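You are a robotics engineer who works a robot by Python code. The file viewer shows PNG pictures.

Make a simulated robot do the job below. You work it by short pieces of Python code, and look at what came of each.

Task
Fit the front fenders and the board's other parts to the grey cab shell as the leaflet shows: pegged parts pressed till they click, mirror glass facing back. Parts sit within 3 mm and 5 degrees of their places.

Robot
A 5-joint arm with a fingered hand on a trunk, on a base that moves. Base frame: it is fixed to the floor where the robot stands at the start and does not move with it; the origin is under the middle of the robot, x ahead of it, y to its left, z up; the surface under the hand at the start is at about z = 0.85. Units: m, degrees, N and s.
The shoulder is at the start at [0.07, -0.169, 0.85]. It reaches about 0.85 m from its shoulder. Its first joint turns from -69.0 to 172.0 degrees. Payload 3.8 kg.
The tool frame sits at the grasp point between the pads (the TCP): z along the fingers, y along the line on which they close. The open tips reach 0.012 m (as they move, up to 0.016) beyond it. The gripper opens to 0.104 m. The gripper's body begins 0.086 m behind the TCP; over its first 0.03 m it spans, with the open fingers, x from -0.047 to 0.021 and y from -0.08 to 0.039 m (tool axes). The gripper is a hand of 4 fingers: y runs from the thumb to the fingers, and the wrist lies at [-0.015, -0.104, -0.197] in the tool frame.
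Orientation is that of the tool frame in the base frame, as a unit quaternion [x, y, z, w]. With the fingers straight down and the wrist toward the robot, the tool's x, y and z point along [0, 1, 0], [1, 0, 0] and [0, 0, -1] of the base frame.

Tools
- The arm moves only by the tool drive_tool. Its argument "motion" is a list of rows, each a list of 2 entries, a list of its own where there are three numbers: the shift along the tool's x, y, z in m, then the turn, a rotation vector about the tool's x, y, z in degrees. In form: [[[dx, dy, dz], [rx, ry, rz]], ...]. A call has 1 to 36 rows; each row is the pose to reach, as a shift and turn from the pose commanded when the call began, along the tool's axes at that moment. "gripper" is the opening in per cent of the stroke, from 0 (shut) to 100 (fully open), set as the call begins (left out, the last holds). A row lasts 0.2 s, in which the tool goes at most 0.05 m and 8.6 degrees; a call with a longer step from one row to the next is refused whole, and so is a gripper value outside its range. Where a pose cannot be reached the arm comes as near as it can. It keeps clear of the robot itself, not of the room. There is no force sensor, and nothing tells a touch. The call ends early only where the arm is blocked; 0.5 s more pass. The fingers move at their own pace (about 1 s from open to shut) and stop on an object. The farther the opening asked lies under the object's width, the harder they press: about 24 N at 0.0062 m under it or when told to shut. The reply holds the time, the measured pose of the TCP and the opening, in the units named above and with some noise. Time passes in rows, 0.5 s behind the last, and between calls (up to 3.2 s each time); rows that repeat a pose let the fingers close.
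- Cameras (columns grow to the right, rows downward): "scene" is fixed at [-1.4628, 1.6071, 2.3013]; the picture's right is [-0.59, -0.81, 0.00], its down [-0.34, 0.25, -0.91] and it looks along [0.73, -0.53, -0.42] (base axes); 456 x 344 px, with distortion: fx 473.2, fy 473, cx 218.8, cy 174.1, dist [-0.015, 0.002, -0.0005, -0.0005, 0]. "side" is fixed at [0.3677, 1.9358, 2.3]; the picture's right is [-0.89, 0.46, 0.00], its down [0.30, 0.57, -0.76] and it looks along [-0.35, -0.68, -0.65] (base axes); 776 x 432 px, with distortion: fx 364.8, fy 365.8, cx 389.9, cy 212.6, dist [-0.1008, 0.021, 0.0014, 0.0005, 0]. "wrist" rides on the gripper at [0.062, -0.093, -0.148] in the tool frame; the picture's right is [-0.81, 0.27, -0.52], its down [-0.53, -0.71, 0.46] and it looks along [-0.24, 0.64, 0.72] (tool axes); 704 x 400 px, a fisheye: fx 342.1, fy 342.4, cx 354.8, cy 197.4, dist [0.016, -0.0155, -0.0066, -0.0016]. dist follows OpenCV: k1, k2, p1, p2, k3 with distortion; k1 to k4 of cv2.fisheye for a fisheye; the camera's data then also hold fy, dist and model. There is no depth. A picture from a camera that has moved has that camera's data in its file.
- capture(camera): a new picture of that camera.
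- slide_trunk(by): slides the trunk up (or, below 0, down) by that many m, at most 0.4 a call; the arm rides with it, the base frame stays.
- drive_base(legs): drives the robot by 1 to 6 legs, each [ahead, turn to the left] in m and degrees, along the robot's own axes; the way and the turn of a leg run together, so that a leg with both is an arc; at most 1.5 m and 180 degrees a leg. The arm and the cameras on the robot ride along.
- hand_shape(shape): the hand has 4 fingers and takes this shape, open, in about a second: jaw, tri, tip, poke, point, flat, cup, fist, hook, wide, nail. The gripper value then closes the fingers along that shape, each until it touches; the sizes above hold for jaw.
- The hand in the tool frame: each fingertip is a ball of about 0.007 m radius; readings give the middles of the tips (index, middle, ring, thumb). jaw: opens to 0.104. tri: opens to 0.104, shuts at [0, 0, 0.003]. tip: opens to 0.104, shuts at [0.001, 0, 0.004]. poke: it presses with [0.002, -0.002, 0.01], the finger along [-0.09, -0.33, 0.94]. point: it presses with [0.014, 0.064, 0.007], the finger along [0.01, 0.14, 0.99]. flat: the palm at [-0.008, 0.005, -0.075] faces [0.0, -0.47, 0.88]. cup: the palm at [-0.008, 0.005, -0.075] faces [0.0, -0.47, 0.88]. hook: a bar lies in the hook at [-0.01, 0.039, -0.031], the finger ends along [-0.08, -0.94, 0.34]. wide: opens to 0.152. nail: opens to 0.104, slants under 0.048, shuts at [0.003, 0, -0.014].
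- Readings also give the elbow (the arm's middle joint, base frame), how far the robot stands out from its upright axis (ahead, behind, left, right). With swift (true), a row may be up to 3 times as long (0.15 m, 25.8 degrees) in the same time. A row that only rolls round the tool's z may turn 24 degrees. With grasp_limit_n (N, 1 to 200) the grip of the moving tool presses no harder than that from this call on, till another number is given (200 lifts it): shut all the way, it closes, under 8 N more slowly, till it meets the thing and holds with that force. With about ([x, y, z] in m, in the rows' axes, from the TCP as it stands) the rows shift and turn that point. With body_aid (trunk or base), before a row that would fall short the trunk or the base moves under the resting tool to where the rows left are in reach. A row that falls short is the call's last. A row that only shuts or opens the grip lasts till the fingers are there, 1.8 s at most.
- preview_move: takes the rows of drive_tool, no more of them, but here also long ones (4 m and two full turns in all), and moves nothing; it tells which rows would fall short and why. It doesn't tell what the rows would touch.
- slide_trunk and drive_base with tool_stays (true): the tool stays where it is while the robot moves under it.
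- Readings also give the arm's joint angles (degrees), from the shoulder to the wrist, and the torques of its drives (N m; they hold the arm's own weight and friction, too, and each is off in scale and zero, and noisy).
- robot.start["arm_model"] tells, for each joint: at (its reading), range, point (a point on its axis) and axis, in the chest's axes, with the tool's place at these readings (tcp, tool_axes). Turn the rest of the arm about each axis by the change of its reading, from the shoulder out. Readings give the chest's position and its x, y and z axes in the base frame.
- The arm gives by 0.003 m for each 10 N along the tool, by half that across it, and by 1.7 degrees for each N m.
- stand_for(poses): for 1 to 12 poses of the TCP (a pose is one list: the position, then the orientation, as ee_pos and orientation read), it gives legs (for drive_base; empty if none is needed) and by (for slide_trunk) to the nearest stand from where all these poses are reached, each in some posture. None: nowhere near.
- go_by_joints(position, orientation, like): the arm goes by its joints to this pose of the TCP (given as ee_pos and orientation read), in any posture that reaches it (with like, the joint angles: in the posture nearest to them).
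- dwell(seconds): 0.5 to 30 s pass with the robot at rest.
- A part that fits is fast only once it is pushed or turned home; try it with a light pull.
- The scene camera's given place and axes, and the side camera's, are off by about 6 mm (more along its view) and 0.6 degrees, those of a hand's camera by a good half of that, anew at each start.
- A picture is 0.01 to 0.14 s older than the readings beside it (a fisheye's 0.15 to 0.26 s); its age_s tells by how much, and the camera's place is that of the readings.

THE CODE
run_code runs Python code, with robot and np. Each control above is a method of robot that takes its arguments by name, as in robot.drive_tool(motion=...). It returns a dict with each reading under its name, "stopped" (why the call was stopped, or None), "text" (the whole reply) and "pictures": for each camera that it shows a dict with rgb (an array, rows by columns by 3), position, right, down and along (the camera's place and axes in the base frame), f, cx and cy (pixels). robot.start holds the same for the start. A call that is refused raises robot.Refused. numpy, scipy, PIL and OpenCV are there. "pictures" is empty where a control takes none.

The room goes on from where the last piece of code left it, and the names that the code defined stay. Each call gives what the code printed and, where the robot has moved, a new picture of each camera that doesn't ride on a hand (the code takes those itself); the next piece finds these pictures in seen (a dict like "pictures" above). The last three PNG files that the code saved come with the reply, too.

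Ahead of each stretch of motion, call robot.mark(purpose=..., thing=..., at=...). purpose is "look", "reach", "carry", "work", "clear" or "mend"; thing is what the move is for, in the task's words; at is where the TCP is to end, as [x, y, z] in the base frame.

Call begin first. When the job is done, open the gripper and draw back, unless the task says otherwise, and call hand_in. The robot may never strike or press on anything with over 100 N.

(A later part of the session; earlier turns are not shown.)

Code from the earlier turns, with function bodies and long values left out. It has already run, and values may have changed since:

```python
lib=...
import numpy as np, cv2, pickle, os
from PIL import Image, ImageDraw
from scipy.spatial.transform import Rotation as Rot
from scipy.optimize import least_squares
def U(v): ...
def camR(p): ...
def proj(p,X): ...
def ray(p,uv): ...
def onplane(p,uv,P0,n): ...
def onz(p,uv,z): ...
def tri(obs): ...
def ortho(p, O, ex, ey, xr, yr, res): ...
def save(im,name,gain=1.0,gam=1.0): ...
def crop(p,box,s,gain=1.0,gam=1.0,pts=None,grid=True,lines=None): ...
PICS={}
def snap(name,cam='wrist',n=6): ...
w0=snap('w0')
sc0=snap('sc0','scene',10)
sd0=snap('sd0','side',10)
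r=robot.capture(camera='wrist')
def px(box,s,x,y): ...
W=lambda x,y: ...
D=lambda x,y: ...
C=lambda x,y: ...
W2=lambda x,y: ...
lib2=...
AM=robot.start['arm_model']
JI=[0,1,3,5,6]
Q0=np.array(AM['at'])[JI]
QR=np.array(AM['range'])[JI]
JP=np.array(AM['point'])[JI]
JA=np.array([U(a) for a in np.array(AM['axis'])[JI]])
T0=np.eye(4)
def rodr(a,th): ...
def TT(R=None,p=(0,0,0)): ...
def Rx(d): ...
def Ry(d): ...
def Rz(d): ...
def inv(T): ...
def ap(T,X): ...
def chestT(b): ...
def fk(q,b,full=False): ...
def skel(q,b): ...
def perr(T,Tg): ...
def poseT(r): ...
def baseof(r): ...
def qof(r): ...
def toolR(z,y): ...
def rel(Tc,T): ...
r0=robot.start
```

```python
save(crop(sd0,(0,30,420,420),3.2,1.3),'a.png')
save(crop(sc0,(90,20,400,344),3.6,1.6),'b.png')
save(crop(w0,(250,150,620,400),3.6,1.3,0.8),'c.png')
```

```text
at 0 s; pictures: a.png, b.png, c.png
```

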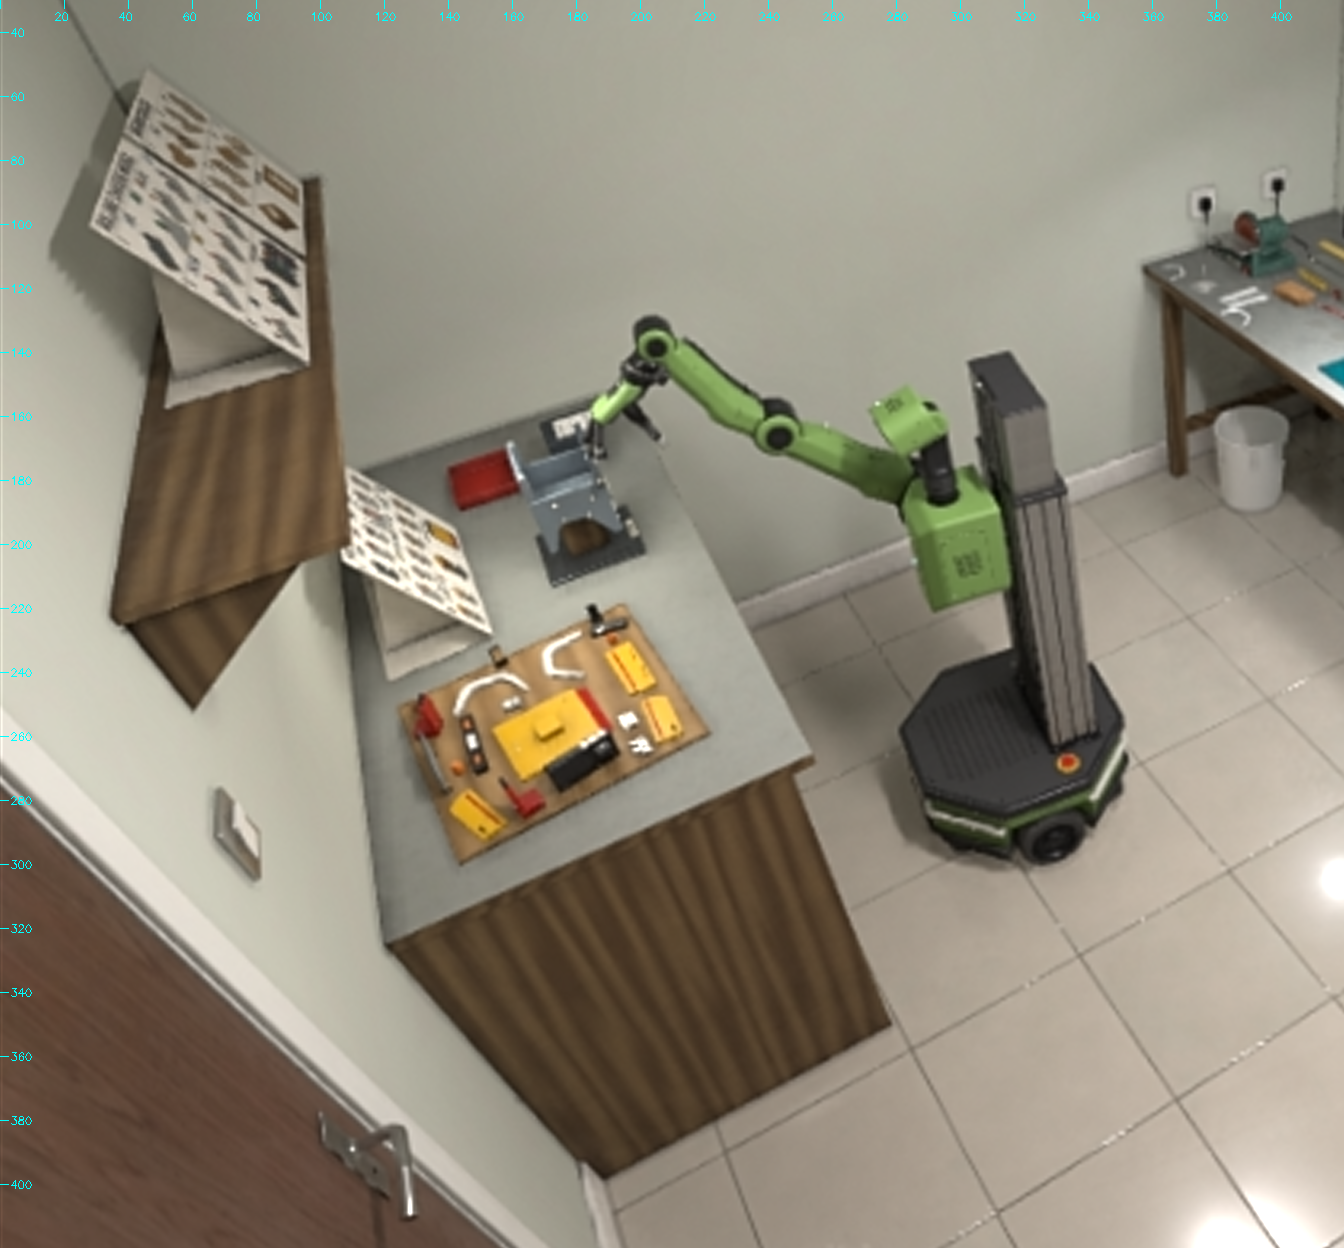

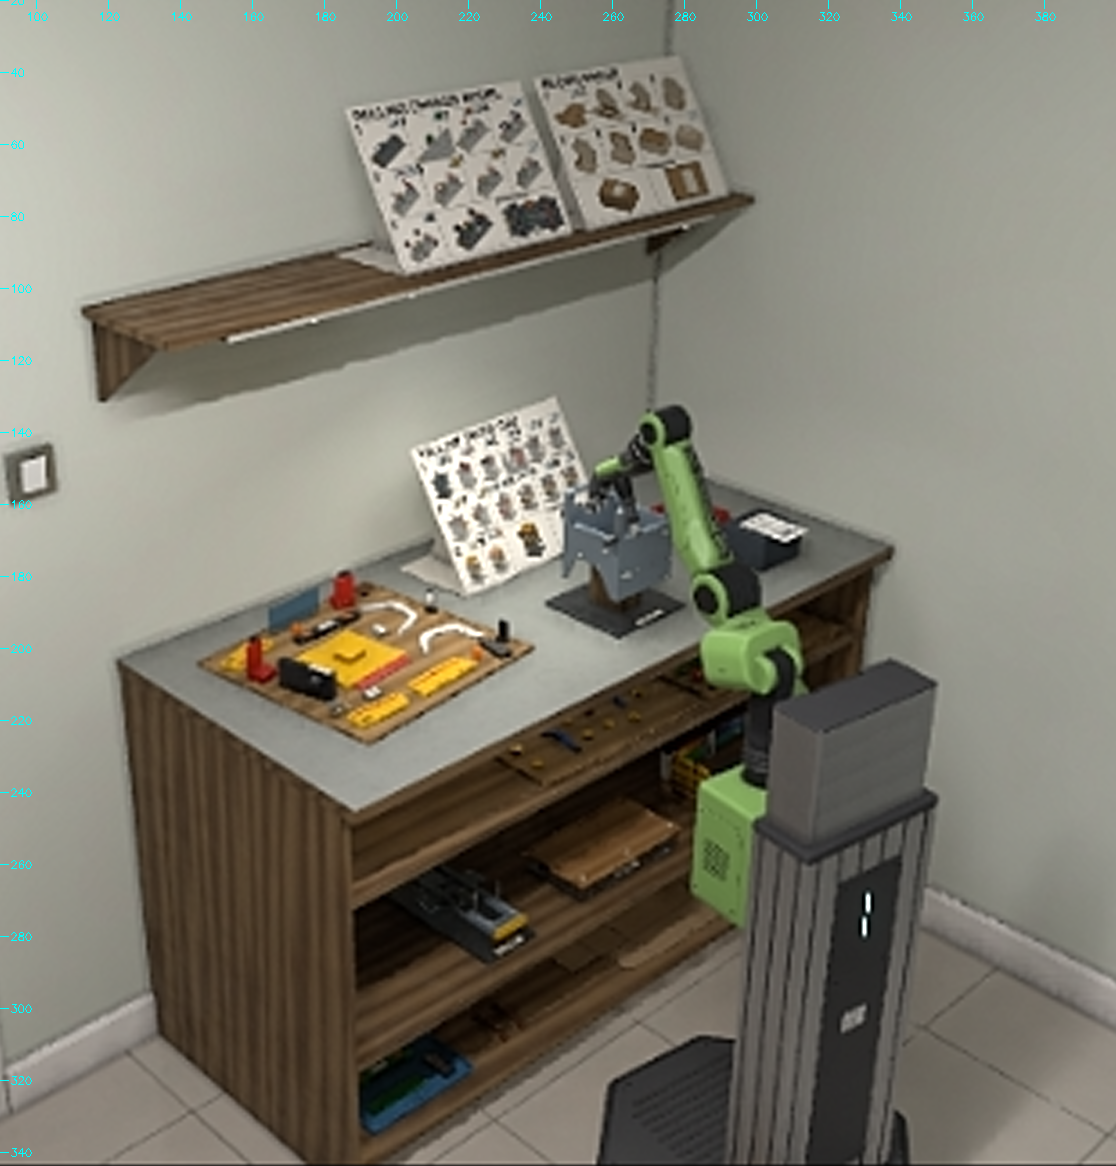

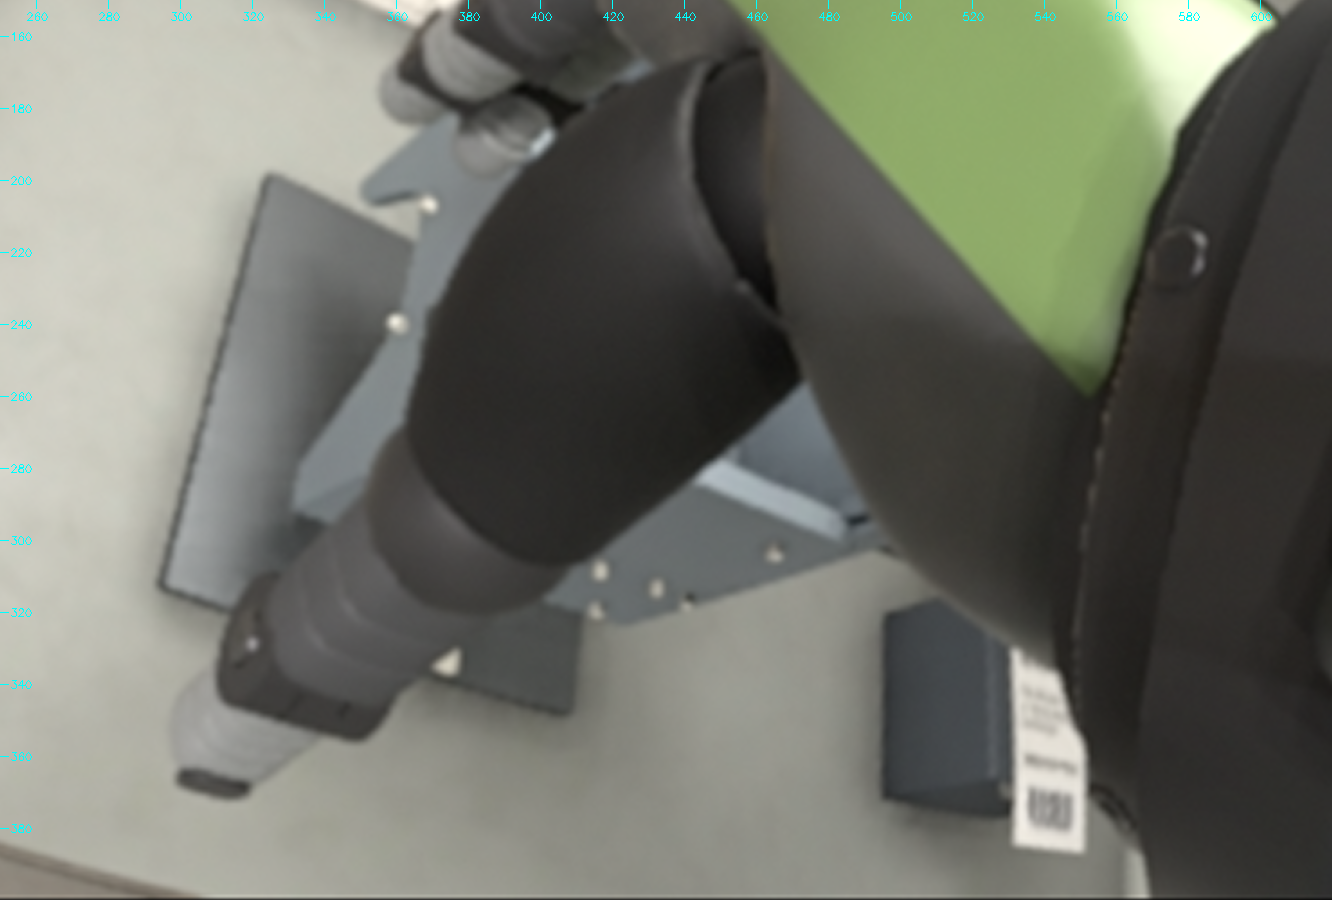

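```python
def adj(p,d):
    q=dict(p); R=Rot.from_rotvec(d[3:6]).as_matrix()@camR(p); q['position']=p['position']+d[:3]; q['right'],q['down'],q['along']=R.T; return q
W=lambda x,y:(0,(x/4.5,y/4.5)); D=lambda x,y:(1,(95+x/7,140+y/7)); C=lambda x,y:(2,(135+x/7,120+y/7)); W2=lambda x,y:(0,(x/2,y/2))
D3=lambda x,y:(1,(x/3.2,30+y/3.2)); C3=lambda x,y:(2,(90+x/3.6,20+y/3.6)); W3=lambda x,y:(0,(250+x/3.6,150+y/3.6))
O={'board nr':([W(965,992),D(697,548),C(724,557)],.856),'board fr':([W(1255,203),D(205,775),C(398,428)],.856),
 'board nl':([D(888,830),C(402,745)],.856),'board fl':([D(341,1118),C(68,590)],.856),
 'plate nl':([W3(160,585),D(747,436),C(888,540)],.856),'plate fl':([W3(268,173),D(545,513),C(745,470)],.856),'plate nr':([W3(571,714),D(698,337),C(1015,475)],.856),
 'leaf bl':([W2(595,245),D(412,614),C(591,459)],None),'leaf tl':([D(80,447),C(482,172)],None),'leaf tr':([W2(1090,200),D(92,250),C(765,71)],None),
 'cab rear tip':([W2(703,410),D(545,437),C(783,423)],None),'cab front tip':([W2(666,583),D(692,392),C(885,466)],None),
 'cab top rear l':([D(477,275),C(787,258)],None),'pillar l':([D(642,220),C(888,287)],None),
 'bench nl':([D3(815,759),C3(355,811)],.85),'bench fl':([D3(385,944),C3(118,662)],.85),'bench nr':([D3(632,392),C3(893,547)],.85),
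 'shelf nl':([D3(350,540),C3(163,340)],None),'shelf fl':([D3(111,613),C3(82,310)],None),'shelf nr':([D3(321,176),C3(753,197)],None),
 'floor fl':([D3(610,1180),C3(160,1035)],0),'col top1':([D3(1000,415),C3(773,705)],None),'switch':([D3(238,832),C3(33,470)],None),
 'box top nl':([W3(1012,848),C(1215,355)],None),
 'elbow':([D3(778,424),C3(722,594)],np.array([0.3182,-0.1614,1.0824])),'wrist':([D3(653,337),C3(665,427)],np.array([.4772,-.1539,1.3197]))}
cams=[w0,sd0,sc0]; names=list(O)
X0=np.array([tri([(cams[c],uv) for c,uv in O[n][0]])[0] for n in names])
def f(x):
    cs=[adj(cams[i],x[6*i:6*i+6]) for i in range(3)]; X=x[18:].reshape(-1,3); r=[x[:6]/([.003]*3+[.005]*3),x[6:12]/([.007]*3+[.01]*3),x[12:18]/([.007]*3+[.01]*3)]
    for n,P in zip(names,X):
        for c,uv in O[n][0]: r.append((proj(cs[c],P)[0]-uv)/0.7)
        z=O[n][1]
        if z is not None: r.append((P-z)/0.006 if np.ndim(z) else [(P[2]-z)/0.004])
    return np.concatenate(r)
s=least_squares(f,np.r_[np.zeros(18),X0.ravel()],loss='soft_l1'); print(s.x[:18].reshape(3,6),s.cost)
cs=[adj(cams[i],s.x[6*i:6*i+6]) for i in range(3)]; X=s.x[18:].reshape(-1,3)
for n,P in zip(names,X): print(n,P,[ (proj(cs[c],P)[0]-uv).round(1).tolist() for c,uv in O[n][0]])
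DSD=s.x[6:12]; DSC=s.x[12:18]
print(onz(cs[0],[(0,258),(100,327),(206,371)],0.85))
print('base',onz(cs[1],[D3(901,730)[1],D3(918,782)[1],D3(942,675)[1],D3(1000,815)[1],D3(1090,790)[1],D3(1125,720)[1]],0.2))
print('floor',onz(cs[1],[D3(891,1023)[1],D3(760,622)[1],D3(1150,488)[1],D3(1180,475)[1]],0.0))
print('box',onz(cs[0],[W3(883,800)[1],W3(885,615)[1]],0.85))
```

```text
[[-0.0001 -0.0018 -0.0006 -0.0019  0.0013 -0.0001]
 [-0.     -0.0011 -0.0026  0.0079 -0.0022  0.0003]
 [-0.0008  0.0023  0.0028  0.0024 -0.0034  0.0127]] 22.895042275104984
board nr [ 0.688  -0.0509  0.8565] [[0.0, 0.0], [0.1, 0.2], [-0.1, -0.1]]
board fr [1.0889 0.0558 0.8581] [[0.2, 0.0], [0.3, 0.2], [-0.3, 0.3]]
board nl [0.5792 0.3694 0.8559] [[0.1, 0.1], [0.1, -0.2]]
board fl [0.9821 0.4749 0.8563] [[-0.0, 0.0], [0.1, 0.0]]
plate nl [ 0.6334 -0.1991  0.8552] [[-0.0, 0.1], [-0.1, 0.2], [-0.5, -0.5]]
plate fl [ 0.818  -0.1721  0.8575] [[-0.1, 0.2], [-0.9, -0.1], [-0.4, 0.0]]
plate nr [ 0.6606 -0.3877  0.8551] [[-0.0, -0.1], [0.3, -0.1], [0.1, -0.2]]
leaf bl [ 0.9259 -0.0716  0.8574] [[0.0, -0.1], [0.3, 0.6], [0.4, -0.3]]
leaf tl [ 1.0734 -0.0437  1.1211] [[0.1, 0.4], [0.2, -0.5]]
leaf tr [ 1.0985 -0.4181  1.1257] [[-0.2, -0.1], [-0.4, -5.4], [0.6, 1.4]]
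cab rear tip [ 0.7904 -0.1993  0.9127] [[0.0, -0.0], [0.2, 0.2], [-0.1, -0.1]]
cab front tip [ 0.6627 -0.2191  0.9076] [[0.0, -0.0], [0.1, -0.4], [-0.3, 0.5]]
cab top rear l [ 0.7846 -0.196   1.0895] [[0.1, 0.2], [0.1, -0.3]]
pillar l [ 0.6447 -0.2003  1.1023] [[-0.1, -0.5], [-0.2, 0.5]]
bench nl [0.4282 0.4933 0.8491] [[-0.2, -1.4], [-0.5, 0.5]]
bench fl [1.0916 0.5776 0.8488] [[0.2, 0.1], [-0.0, -0.7]]
bench nr [ 0.6074 -0.9036  0.8498] [[-0.1, -0.9], [-0.2, 0.6]]
shelf nl [0.84   0.5566 1.4996] [[-0.2, -0.5], [-0.2, 1.2]]
shelf fl [1.0911 0.5768 1.5002] [[0.1, 0.3], [0.2, -0.7]]
shelf nr [ 1.0281 -0.8602  1.4985] [[0.1, 0.3], [0.1, -0.3]]
floor fl [1.0744 0.577  0.0008] [[-0.2, -0.0], [0.1, 0.4]]
col top1 [-0.0591  0.114   1.1426] [[0.1, 0.4], [0.1, -0.3]]
switch [1.071  0.7007 1.2476] [[-0.1, -0.3], [-0.2, 0.4]]
box top nl [ 0.6593 -0.6502  0.9125] [[0.0, 0.0], [-0.0, 0.0]]
elbow [ 0.3172 -0.1549  1.0824] [[-0.3, 0.6], [1.1, -0.3]]
wrist [ 0.4792 -0.153   1.3201] [[0.1, 0.1], [0.2, -0.1]]
[[ 0.4737  0.1635  0.85  ]
 [ 0.4941  0.0017  0.85  ]
 [ 0.5154 -0.1293  0.85  ]]
base [[ 0.2467 -0.1361  0.2   ]
 [ 0.2528  0.042   0.2   ]
 [ 0.1037 -0.2742  0.2   ]
 [ 0.1112  0.2197  0.2   ]
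 [-0.0975  0.244   0.2   ]
 [-0.2536  0.0795  0.2   ]]
floor [[ 0.476   0.4863  0.    ]
 [ 0.5059 -0.9469  0.    ]
 [-0.7909 -1.0276  0.    ]
 [-0.9114 -1.0497  0.    ]]
box [[ 0.6865 -0.6126  0.85  ]
 [ 0.7928 -0.5974  0.85  ]]
at 0 s; pictures: none, as the robot has not moved
```

```python
lib3 = r'''
BENCH=TT(Rz(7.7),[0,0,0])
def box(c,h,R=None,F=None):
    T=TT(R,c)
    if F is not None: T=F@T
    return (inv(T),np.array(h,float))
def sdf(bx,P):
    d=np.abs(ap(bx[0],P))-bx[1]
    return np.linalg.norm(np.maximum(d,0),axis=-1)+np.minimum(d.max(-1),0)
lbl=np.array([0.926,-0.0716,0.857]); ltl=np.array([1.0734,-0.0437,1.1211])
lex=U([np.sin(np.radians(10.5)),-np.cos(np.radians(10.5)),0]); ley=U(ltl-lbl); ley=U(ley-lex*(ley@lex)); LEAF=TT(np.array([lex,ley,np.cross(lex,ley)]).T,lbl)
ENV={'bench':box([0.83,-0.26,0.425],[0.34,0.72,0.425],F=BENCH),
 'wall':box([1.26,0,1.2],[0.1,3,1.2],F=BENCH),'rwall':box([0,-1.09,1.2],[3,0.1,1.2],F=BENCH),
 'shelf':box([1.03,-0.28,1.65],[0.135,0.73,0.19],F=BENCH),
 'leaf':box([0.19,0.15,-0.03],[0.2,0.155,0.034],F=LEAF),
 'dbox':box([0.64,-0.76,0.885],[0.075,0.065,0.035],F=BENCH),
 'cab':box([0.727,-0.278,0.98],[0.08,0.08,0.128],Rz(8.5)),
 'board':box([0.835,0.212,0.86],[0.21,0.22,0.005],Rz(14.5))}
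def line(a,b,n): return np.linspace(np.array(a,float),np.array(b,float),n)
WR=np.array([-0.015,-0.1045,-0.1973]); RA=np.array([0,0.6018,0.7986])
def hand_spheres(w=0.104):
    h=w/2+0.007; L=[]
    for t in (0,0.03,0.06): L.append([*(WR+RA*t),0.04])
    for t in (0.09,0.115,0.14):
        for dx in (-0.016,0.02): L.append([*(WR+RA*t+[dx,0,0]),0.02])
    for dx in (-0.02,0.0,0.025): L.append([*(WR+RA*0.17+[dx,0,0]),0.016])
    L.append([0.062,-0.093,-0.152,0.022]); L.append([0.035,-0.09,-0.16,0.025])
    for x in (0.006,-0.011,-0.028):
        for P in line([x*1.2,0.03,-0.07],[x,h*0.55+0.03,-0.035],3): L.append([*P,0.011])
        for P,r in zip(line([x,h*0.55+0.03,-0.035],[x,h,0.003],4)[1:],(0.009,0.008,0.007)): L.append([*P,r])
    for P,r in zip(line([0.0,-0.045,-0.1],[0,-h*0.6-0.02,-0.04],3),(0.022,0.018,0.012)): L.append([*P,r])
    for P,r in zip(line([0,-h*0.6-0.02,-0.04],[0,-h,0.003],4)[1:],(0.01,0.008,0.007)): L.append([*P,r])
    return np.array(L)
def body_spheres(q,b,w=0.104,fingers=True):
    T=fk(q,b); s=skel(q,b); H=hand_spheres(w)
    if not fingers: H=H[H[:,2]<-0.03]
    P=np.r_[line(s[0],s[1],7),line(s[1],s[2],7),ap(T,H[:,:3])]; r=np.r_[[0.055]*7,[0.045]*7,H[:,3]]
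    return P,r
def clear(q,b,w=0.104,skip=(),fingers=True,extra=None):
    P,r=body_spheres(q,b,w,fingers)
    if extra is not None:
        P=np.r_[P,ap(fk(q,b),extra[:,:3])]; r=np.r_[r,extra[:,3]]
    d={k:(sdf(v,P)-r).min() for k,v in ENV.items() if k not in skip}
    k=min(d,key=d.get); return d[k],k
CAMT=TT(Rot.from_matrix(T0[:3,:3].T@camR(w0)).as_matrix(),[0.062,-0.093,-0.148])
def vcam(T):
    C=T@CAMT; p={k:w0[k] for k in ('f','fy','cx','cy','dist','model')}; p['position']=C[:3,3]; p['right'],p['down'],p['along']=C[:3,:3].T; return p
'''
open('lib3.py','w').write(lib3); exec(lib3)
poly=np.array([(600,735),(600,690),(650,620),(720,545),(740,470),(770,400),(715,365),(740,310),(790,275),(850,215),(910,200),(1000,230),(1130,270),(1210,315),(1300,250),(1408,240),(1408,800),(1130,800),(1090,670),(990,610),(940,530),(830,610),(715,700),(640,742)])/2
M=np.ones((400,704),np.uint8); cv2.fillPoly(M,[poly.astype(np.int32)],0)
M[:]&=(np.hypot(*np.meshgrid(np.arange(704)-354.8,np.arange(400)-197.4))<345)
Mp=np.pad(M,400); FREE=cv2.distanceTransform(Mp,cv2.DIST_L2,5)-cv2.distanceTransform(1-Mp,cv2.DIST_L2,5)
from scipy.ndimage import map_coordinates
def freeness(uv): return map_coordinates(FREE,[uv[:,1]+400,uv[:,0]+400],order=1,mode='nearest')
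print(proj(w0,ap(LEAF,[[0,0,0],[0.38,0.303,0]]))*2, proj(adj(sc0,DSC),ap(LEAF,[[0.36,0.303,0],[0.38,0.303,0]])),C(765,71))
LP=ap(LEAF,[[a,c,0] for a in np.linspace(0.01,0.36,5) for c in np.linspace(0.01,0.275,4)])
from scipy.optimize import minimize
def look_opt(PTS,N,b,seeds,zr=(0.9,1.48),minc=0.04,free_b=False):
    out=[]
    for q in seeds:
        def cost(x):
            bb=np.r_[b[:2],x[6] if free_b else b[2],x[5]/100]; p=vcam(fk(x[:5],bb)); v=p['position']-PTS; d=np.linalg.norm(v,axis=1)
            c=np.maximum((v@N)/d,0.05); fr=freeness(proj(p,PTS))
            return np.mean(d/np.sqrt(c))+1e-4*np.mean(np.maximum(6-fr,0)**2)+200*max(minc-clear(x[:5],bb)[0],0)**2
        s=minimize(cost,np.r_[q,b[2]],method='SLSQP',bounds=[(a+4,c-4) for a,c in QR]+[(zr[0]*100,zr[1]*100),(-60,60)],options=dict(maxiter=150,eps=1e-2,ftol=1e-9))
        out.append((s.fun,s.x))
    return sorted(out,key=lambda t:t[0])
b1=np.array([0.19,0.0,0.0,1.2])
res=look_opt(LP,LEAF[:3,2],b1,[[80,0,30,-40,0,125],[60,0,60,-60,0,130],[70,-10,40,-30,30,130],[70,10,40,-30,-30,130]])
for c,x in res:
    bb=np.r_[b1[:3],x[5]/100]; T=fk(x[:5],bb); p=vcam(T); print(round(c,3),x.round(1),T[:3,3],p['position'],clear(x[:5],bb),freeness(proj(p,LP)).min())
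```

```text
[[ 596.5917  247.9617]
 [1079.7404  183.427 ]] [[239.3795 131.2436]
 [241.2007 130.5777]] (2, (244.28571428571428, 130.14285714285714))
0.365 [ 48.6   3.4  45.1 -34.4 -53.3 145.8   0. ] [ 0.9898 -0.2357  1.1056] [ 0.8216 -0.177   1.1573] (np.float64(0.037238440845528444), 'cab') -23.97812
0.365 [ 44.3  12.6  61.  -52.3  14.8 138.5   0. ] [ 0.9486 -0.3046  1.0603] [ 0.8393 -0.2113  1.1775] (np.float64(0.03894815961909754), 'cab') -19.703165
0.375 [ 52.4  11.2  34.3 -44.5  33.3 143.6   0. ] [ 0.9535 -0.2937  1.0349] [ 0.8802 -0.2193  1.1881] (np.float64(0.03851650869043196), 'cab') -48.278854
0.388 [ 73.4  12.4  20.9 -56.    2.6 133.6   0. ] [ 0.9747 -0.3193  1.0692] [ 0.8959 -0.2311  1.2121] (np.float64(0.04189829342315663), 'leaf') -43.44771
at 0 s; pictures: none, as the robot has not moved
```

```python
ENV['leaf']=box([0.2,0.15,-0.03],[0.21,0.155,0.034],F=LEAF)
LP=ap(LEAF,[[a,c,0] for a in np.linspace(0.01,0.385,5) for c in np.linspace(0.01,0.275,4)])
b1=np.array([0.18,0.0,0.0,1.2])
res=look_opt(LP,LEAF[:3,2],b1,[[80,0,30,-40,0,120],[60,0,60,-60,0,120],[70,-10,40,-30,30,120],[70,10,40,-30,-30,120],[60,0,60,-30,-60,120]],zr=(1.0,1.25),minc=0.055)
def draw_view(T,name,pts=None):
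    p=vcam(T); im=np.dstack([M*120+60]*3).astype(np.uint8); p['rgb']=im
    L=[ap(LEAF,[[0,0,0],[0.4,0,0],[0.4,0.3,0],[0,0.3,0],[0,0,0]])]
    for k in ('cab','board'):
        Ti,h=ENV[k]; c=np.array([[-1,-1],[1,-1],[1,1],[-1,1],[-1,-1]])*h[:2]
        for s in (-1,1): L.append(ap(inv(Ti),np.c_[c,[s*h[2]]*5]))
    return crop(p,(0,0,704,400),1,lines=L,pts=pts,grid=False)
ims=[]
for c,x in res[:4]:
    bb=np.r_[b1[:3],x[5]/100]; T=fk(x[:5],bb); p=vcam(T); print(round(c,3),x.round(1),T[:3,3],p['position'],clear(x[:5],bb),freeness(proj(p,LP)).min()); ims.append(draw_view(T,''))
save(np.vstack([np.hstack(ims[:2]),np.hstack(ims[2:])]),'a.png')
```

```text
0.405 [ 83.4  13.9  24.  -68.1  -0.1 121.8   0. ] [ 0.9646 -0.3333  1.0753] [ 0.8835 -0.2455  1.2171] (np.float64(0.05600387880981892), 'leaf') -44.74798
0.407 [  54.2   -7.9   75.7  -77.9 -144.   125.     0. ] [ 0.9636 -0.1113  1.1157] [ 0.8025 -0.1766  1.1803] (np.float64(0.05183731820252374), 'cab') -22.296478
0.409 [ 75.   13.9  36.8 -81.1  22.3 125.    0. ] [ 0.9351 -0.3166  1.0687] [ 0.893  -0.2426  1.2335] (np.float64(0.05240052315833537), 'cab') -50.464745
0.417 [ 87.2   7.3  30.6 -65.9 -34.7 119.1   0. ] [ 0.9981 -0.2738  1.1446] [ 0.8557 -0.195   1.2336] (np.float64(0.05274142380566652), 'cab') -30.744272
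at 0 s; pictures: a.png
```

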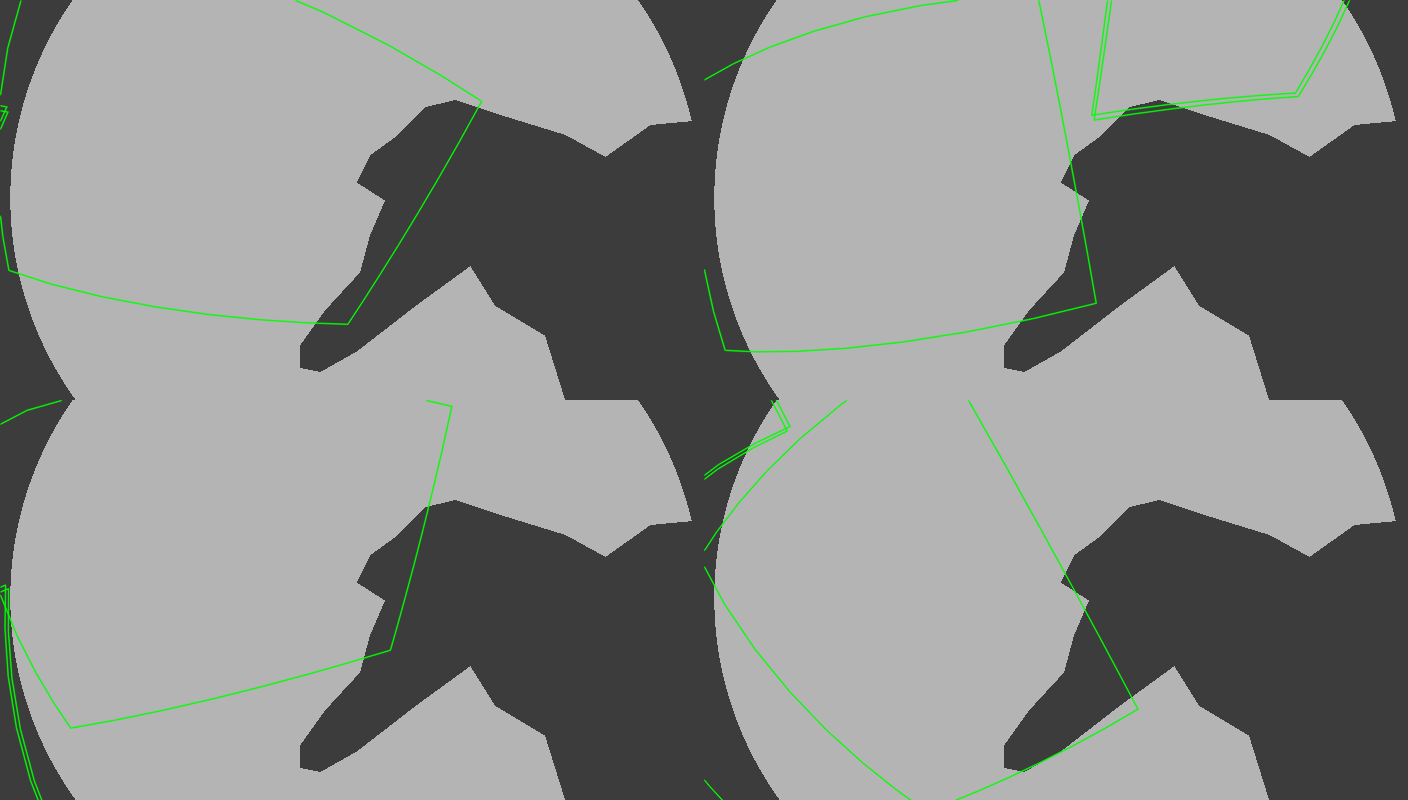

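```python
LOG=[]; ST={}
def upd(r,quiet=False):
    ST['r']=r; ST['q']=qof(r); ST['b']=baseof(r); ST['T']=poseT(r); LOG.append({k:v for k,v in r.items() if k!='pictures'})
    if not quiet:
        print('t',r['t'],'stop',r['stopped'],'tcp',r['ee_pos'],'q',ST['q'],'b',ST['b'],'w',r['gripper_width'],'tq',np.array(r['joint torques'])[JI])
        for k in r:
            if k not in robot.start and k not in ('pictures',): print('   ',k,':',r[k])
    return r
def snap(name,cam='wrist',n=5):
    ps=[robot.capture(camera=cam)['pictures'][cam] for i in range(n)]
    p=dict(ps[-1]); p['rgb']=np.mean([q['rgb'].astype(np.float32) for q in ps],0)
    for k in ['position','right','down','along']: p[k]=np.mean([q[k] for q in ps],0)
    p['sd']=np.std([q['position'] for q in ps],0); p['r']=LOG[-1] if LOG else None
    PICS[name]=p; pickle.dump(p,open('pic_%s.pk'%name,'wb')); return p
robot.mark(purpose='look',thing='leaflet',at=[0.76,-0.14,1.49])
upd(robot.slide_trunk(by=0.37))
upd(robot.drive_base(legs=[[0.18,0]]))
print(ST['r']['text'])
w1=snap('w1'); print(w1['position'],w1['sd'],ap(ST['T'],CAMT[:3,3]),ap(fk(ST['q'],ST['b']),CAMT[:3,3]))
save(crop(w1,(0,0,704,400),2),'a.png')
```

```text
t 4.8 stop None tcp [0.5824, -0.139, 1.4904] q [ 128.1   -1.5   24.1 -115.2    1.5] b [-0.0003 -0.0002  0.      1.2201] w 0.1036 tq [16.06  1.01  5.56  1.01  0.04]
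t 6.9 stop None tcp [0.7588, -0.1381, 1.4942] q [ 128.3   -1.5   23.6 -115.     1.5] b [ 0.1777 -0.0003  0.0917  1.2198] w 0.1039 tq [14.83  0.48  6.19  0.87  0.07]
t: 6.9
ee_pos: [0.7588, -0.1381, 1.4942]
orientation: [0.707, 0.707, 0.0, 0.001]
gripper_width: 0.1039
shape: jaw
fingertips: [[0.0065, 0.0584, 0.0027], [-0.0099, 0.0589, 0.0037], [-0.0282, 0.0588, -0.0001], [-0.0003, -0.0586, 0.0019]]
joint angles: [128.3, -1.5, 0.0, 23.6, 0.0, -115.0, 1.5]
joint torques: [14.83, 0.48, -0.19, 6.19, 0.02, 0.87, 0.07]
elbow: [0.493, -0.1624, 1.4542]
trunk travel left (down, up): [-0.672, 0.268]
robot x, y, heading: [0.1748, -0.002, 0.0]
stands out: [0.656, 0.272, 0.309, 0.309]
chest position: [0.1777, -0.0003, 1.2198]
chest axes: [[1.0, 0.0016, 0.0009], [-0.0016, 1.0, 0.0001], [-0.0009, -0.0001, 1.0]]
[ 0.6651 -0.0773  1.6396] [0. 0. 0.] [ 0.6656 -0.0759  1.642 ] [ 0.6668 -0.076   1.6402]
at 7 s; pictures: scene, side, a.png
```

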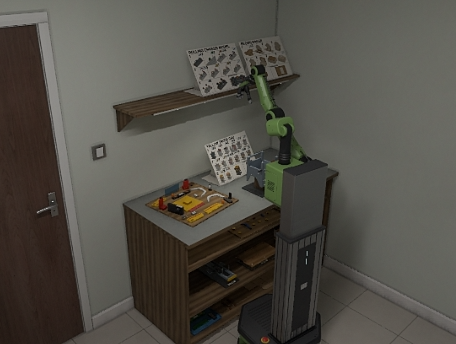

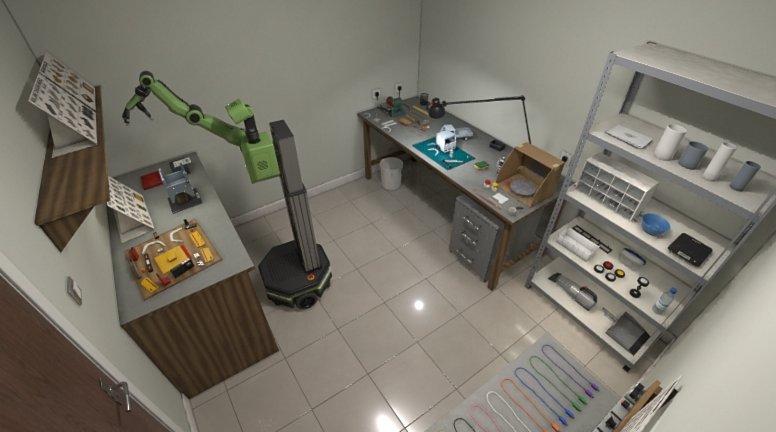

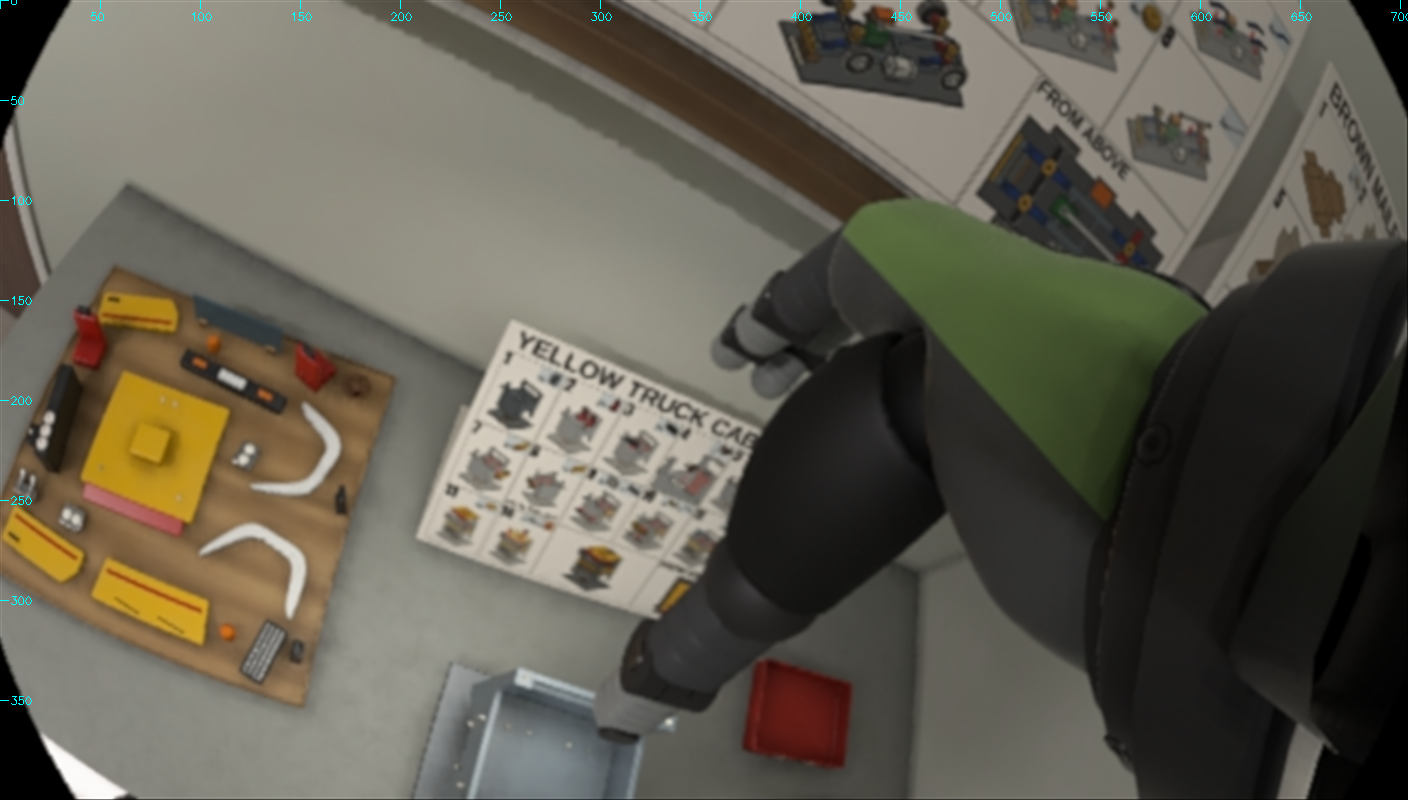

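```python
def interpT(A,B,t):
    rv=Rot.from_matrix(A[:3,:3].T@B[:3,:3]).as_rotvec()
    return TT(A[:3,:3]@Rot.from_rotvec(rv*t).as_matrix(),A[:3,3]*(1-t)+B[:3,3]*t)
def dist(A,B):
    e=perr(A,B); return np.linalg.norm(e[:3]),np.degrees(np.linalg.norm(e[3:]))
def resample(Ts,dp=0.04,da=7.0,ease=True):
    # Ts: dense list of poses, first is the current one
    s=[0]
    for A,B in zip(Ts[:-1],Ts[1:]):
        d,a=dist(A,B); s.append(s[-1]+max(d/dp,a/da,1e-9))
    s=np.array(s); n=max(1,int(np.ceil(s[-1]-1e-6)))
    if ease and n>=3:
        w=np.r_[0.55,np.ones(n-1),0.45]; t=np.cumsum(w)/w.sum()*s[-1]
    else: t=np.arange(1,n+1)/n*s[-1]
    out=[]
    for x in t:
        i=min(max(np.searchsorted(s,x)-1,0),len(Ts)-2); out.append(interpT(Ts[i],Ts[i+1],min((x-s[i])/(s[i+1]-s[i]),1)))
    return out
def jpath(qs,b,n=30):
    qs=np.array(qs,float); Q=np.concatenate([np.linspace(qs[i],qs[i+1],n)[(i>0):] for i in range(len(qs)-1)]); return Q,[fk(q,b) for q in Q]
def pathclear(Q,b,**k):
    return min((clear(q,b,**k) for q in Q),key=lambda t:t[0])
b=ST['b']; q=ST['q']
qL=np.array([66,10,62,-84,-8.]); 
for qL in ([64,10,66,-84,-8],[62,12,70,-88,0],[66,12,62,-82,0],[70,12,52,-76,-10]):
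    T=fk(qL,b); print(qL,T[:3,3],vcam(T)['position'],clear(qL,b),pathclear(jpath([q,qL],b)[0],b))
ims=[draw_view(fk(qq,b),'') for qq in ([64,10,66,-84,-8],[62,12,70,-88,0],[66,12,62,-82,0],[70,12,52,-76,-10])]
save(np.vstack([np.hstack(ims[:2]),np.hstack(ims[2:])]),'a.png')
```

```text
[64, 10, 66, -84, -8] [ 0.9276 -0.2769  1.0813] [ 0.8185 -0.1861  1.2007] (np.float64(-0.002427150000893691), 'cab') (np.float64(-0.002427150000893691), 'cab')
[62, 12, 70, -88, 0] [ 0.9101 -0.2918  1.0767] [ 0.8141 -0.1978  1.2045] (np.float64(-0.005116737020500056), 'cab') (np.float64(-0.005116737020500056), 'cab')
[66, 12, 62, -82, 0] [ 0.9351 -0.2981  1.0865] [ 0.8349 -0.2047  1.2115] (np.float64(0.0026595008789108907), 'cab') (np.float64(0.0026595008789108907), 'cab')
[70, 12, 52, -76, -10] [ 0.9529 -0.3105  1.0816] [ 0.8458 -0.2157  1.1996] (np.float64(0.010387444450218802), 'cab') (np.float64(0.010387444450218802), 'cab')
at 7 s; pictures: a.png
```

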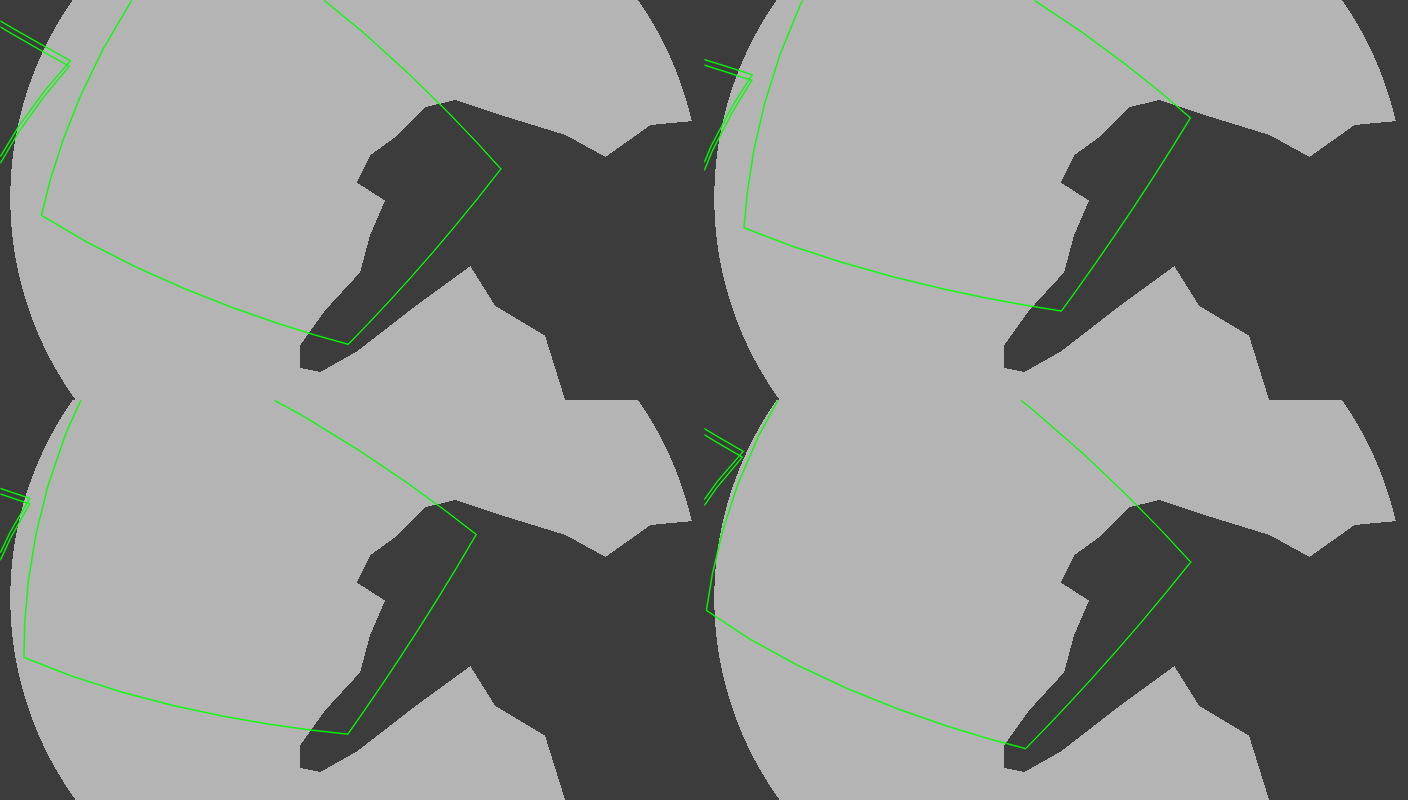

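```python
cands=([84,13,30,-76,-3],[86,14,26,-76,-5],[88,12,28,-80,0],[90,14,24,-80,-10])
for qL in cands:
    T=fk(qL,b); print(qL,T[:3,3],vcam(T)['position'],clear(qL,b),pathclear(jpath([q,qL],b)[0],b))
ims=[draw_view(fk(qq,b),'') for qq in cands]
save(np.vstack([np.hstack(ims[:2]),np.hstack(ims[2:])]),'a.png')
Q,Ts=jpath([q,cands[1]],b); rows=[rel(Ts[0],T) for T in resample(Ts)]; print(len(rows)); print(robot.preview_move(motion=rows)['text'])
```

```text
[84, 13, 30, -76, -3] [ 0.9517 -0.3193  1.1079] [ 0.8703 -0.233   1.2505] (np.float64(0.06774549041457181), 'cab') (np.float64(0.018762013891152826), 'shelf')
[86, 14, 26, -76, -5] [ 0.9445 -0.3314  1.1061] [ 0.8679 -0.245   1.2512] (np.float64(0.06411211192613438), 'cab') (np.float64(0.020660893049273942), 'shelf')
[88, 12, 28, -80, 0] [ 0.9449 -0.3018  1.1367] [ 0.8693 -0.2214  1.2858] (np.float64(0.07415350153722865), 'cab') (np.float64(0.019520505898709795), 'shelf')
[90, 14, 24, -80, -10] [ 0.9323 -0.3302  1.1342] [ 0.8561 -0.2458  1.2807] (np.float64(0.05686098063513751), 'cab') (np.float64(0.022606162891062157), 'shelf')
14
every row is in reach
fingertips at the last pose, as now bent (base frame): [[1.003, -0.336, 1.103], [1.001, -0.353, 1.103], [0.999, -0.369, 1.108], [0.887, -0.321, 1.106]]
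at 7 s; pictures: scene, side, a.png
```

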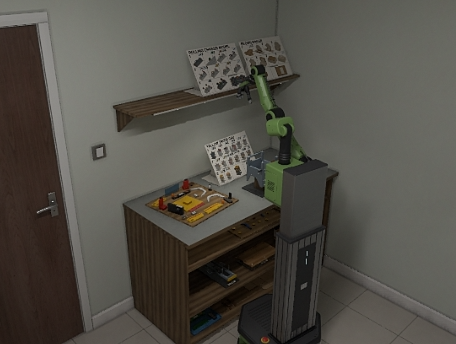

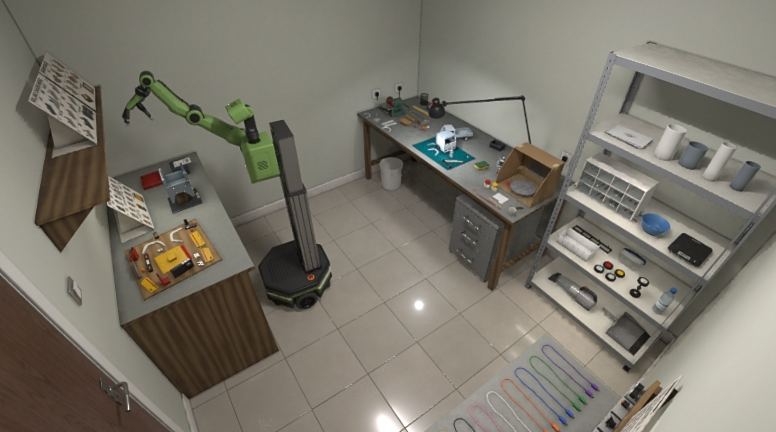

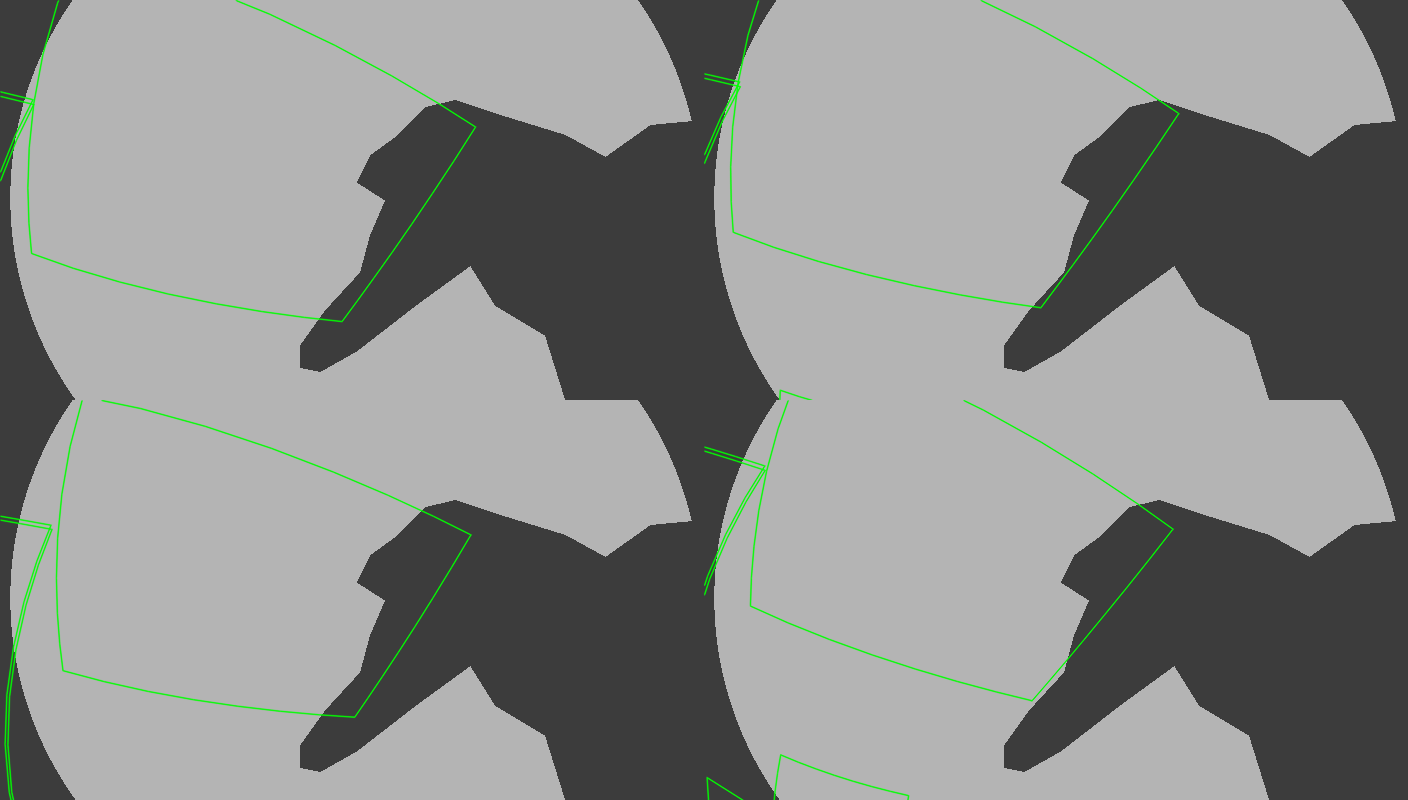

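```python
def drive(Ts,Tc=None,dp=0.04,da=7.0,ease=True,hold=0,quiet=False,**k):
    # Ts dense list starting at the current pose
    Tc=Ts[0] if Tc is None else Tc
    P=resample(Ts,dp,da,ease); P+= [P[-1]]*hold
    while P:
        rows=[rel(Tc,T) for T in P[:36]]
        r=upd(robot.drive_tool(motion=rows,**k),quiet); Tc=P[:36][-1]; P=P[36:]
        if r['stopped']: break
    ST['Tc']=Tc
    e=perr(ST['T'],Ts[-1])
    if not quiet: print('   err mm',(e[:3]*1000).round(1),'deg',np.degrees(e[3:]).round(1))
    return r
qv=[99,9,30,-111,-5]; qL=[86,14,26,-76,-5]
print(fk(qv,b)[:3,3],pathclear(jpath([q,qv],b)[0],b),pathclear(jpath([qv,qL],b)[0],b))
if pathclear(jpath([q,qv,qL],b)[0],b)[0]>0.04:
    robot.mark(purpose='look',thing='leaflet',at=fk(qL,b)[:3,3].tolist())
    drive(jpath([q,qv],b)[1]); w2=snap('w2'); print(w2['position']-ap(ST['T'],CAMT[:3,3]),w2['position']-ap(fk(ST['q'],ST['b']),CAMT[:3,3]))
    drive(jpath([qv,qL],b)[1]); w3=snap('w3',n=10); print(w3['position']-ap(ST['T'],CAMT[:3,3]),w3['position']-ap(fk(ST['q'],ST['b']),CAMT[:3,3]))
    save(crop(w2,(0,0,704,400),2),'a.png'); save(crop(w3,(0,0,704,400),2),'b.png')
```

```text
[ 0.8457 -0.2506  1.2359] (np.float64(0.04812328978530524), 'shelf') (np.float64(0.05624567900777729), 'cab')
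t 9.2 stop None tcp [0.8445, -0.2519, 1.2363] q [  98.5    9.2   31.1 -111.4   -5.1] b [0.1772 0.0001 0.0917 1.2207] w 0.1039 tq [19.12 -0.51  7.77  0.49  0.05]
    joints allow a turn about the tool's z of : [0.0, 0.0]
   err mm [-1.2 -1.3  0.4] deg [-0.1 -0.2 -0. ]
[ 0.0012 -0.0007 -0.0011] [ 0.001  -0.0005 -0.0013]
t 10.8 stop None tcp [0.9439, -0.3325, 1.1084] q [ 86.8  14.1  24.8 -75.6  -5.3] b [0.1771 0.     0.0917 1.2207] w 0.1039 tq [20.63  1.21  8.43  0.72  0.06]
    joints allow a turn about the tool's z of : [0.0, 0.0]
   err mm [-0.6 -1.1  2.3] deg [-0.1  0.1  0.1]
[ 0.0028 -0.0012  0.0001] [ 0.0029 -0.0011 -0.0011]
at 11 s; pictures: scene, side, a.png, b.png
```

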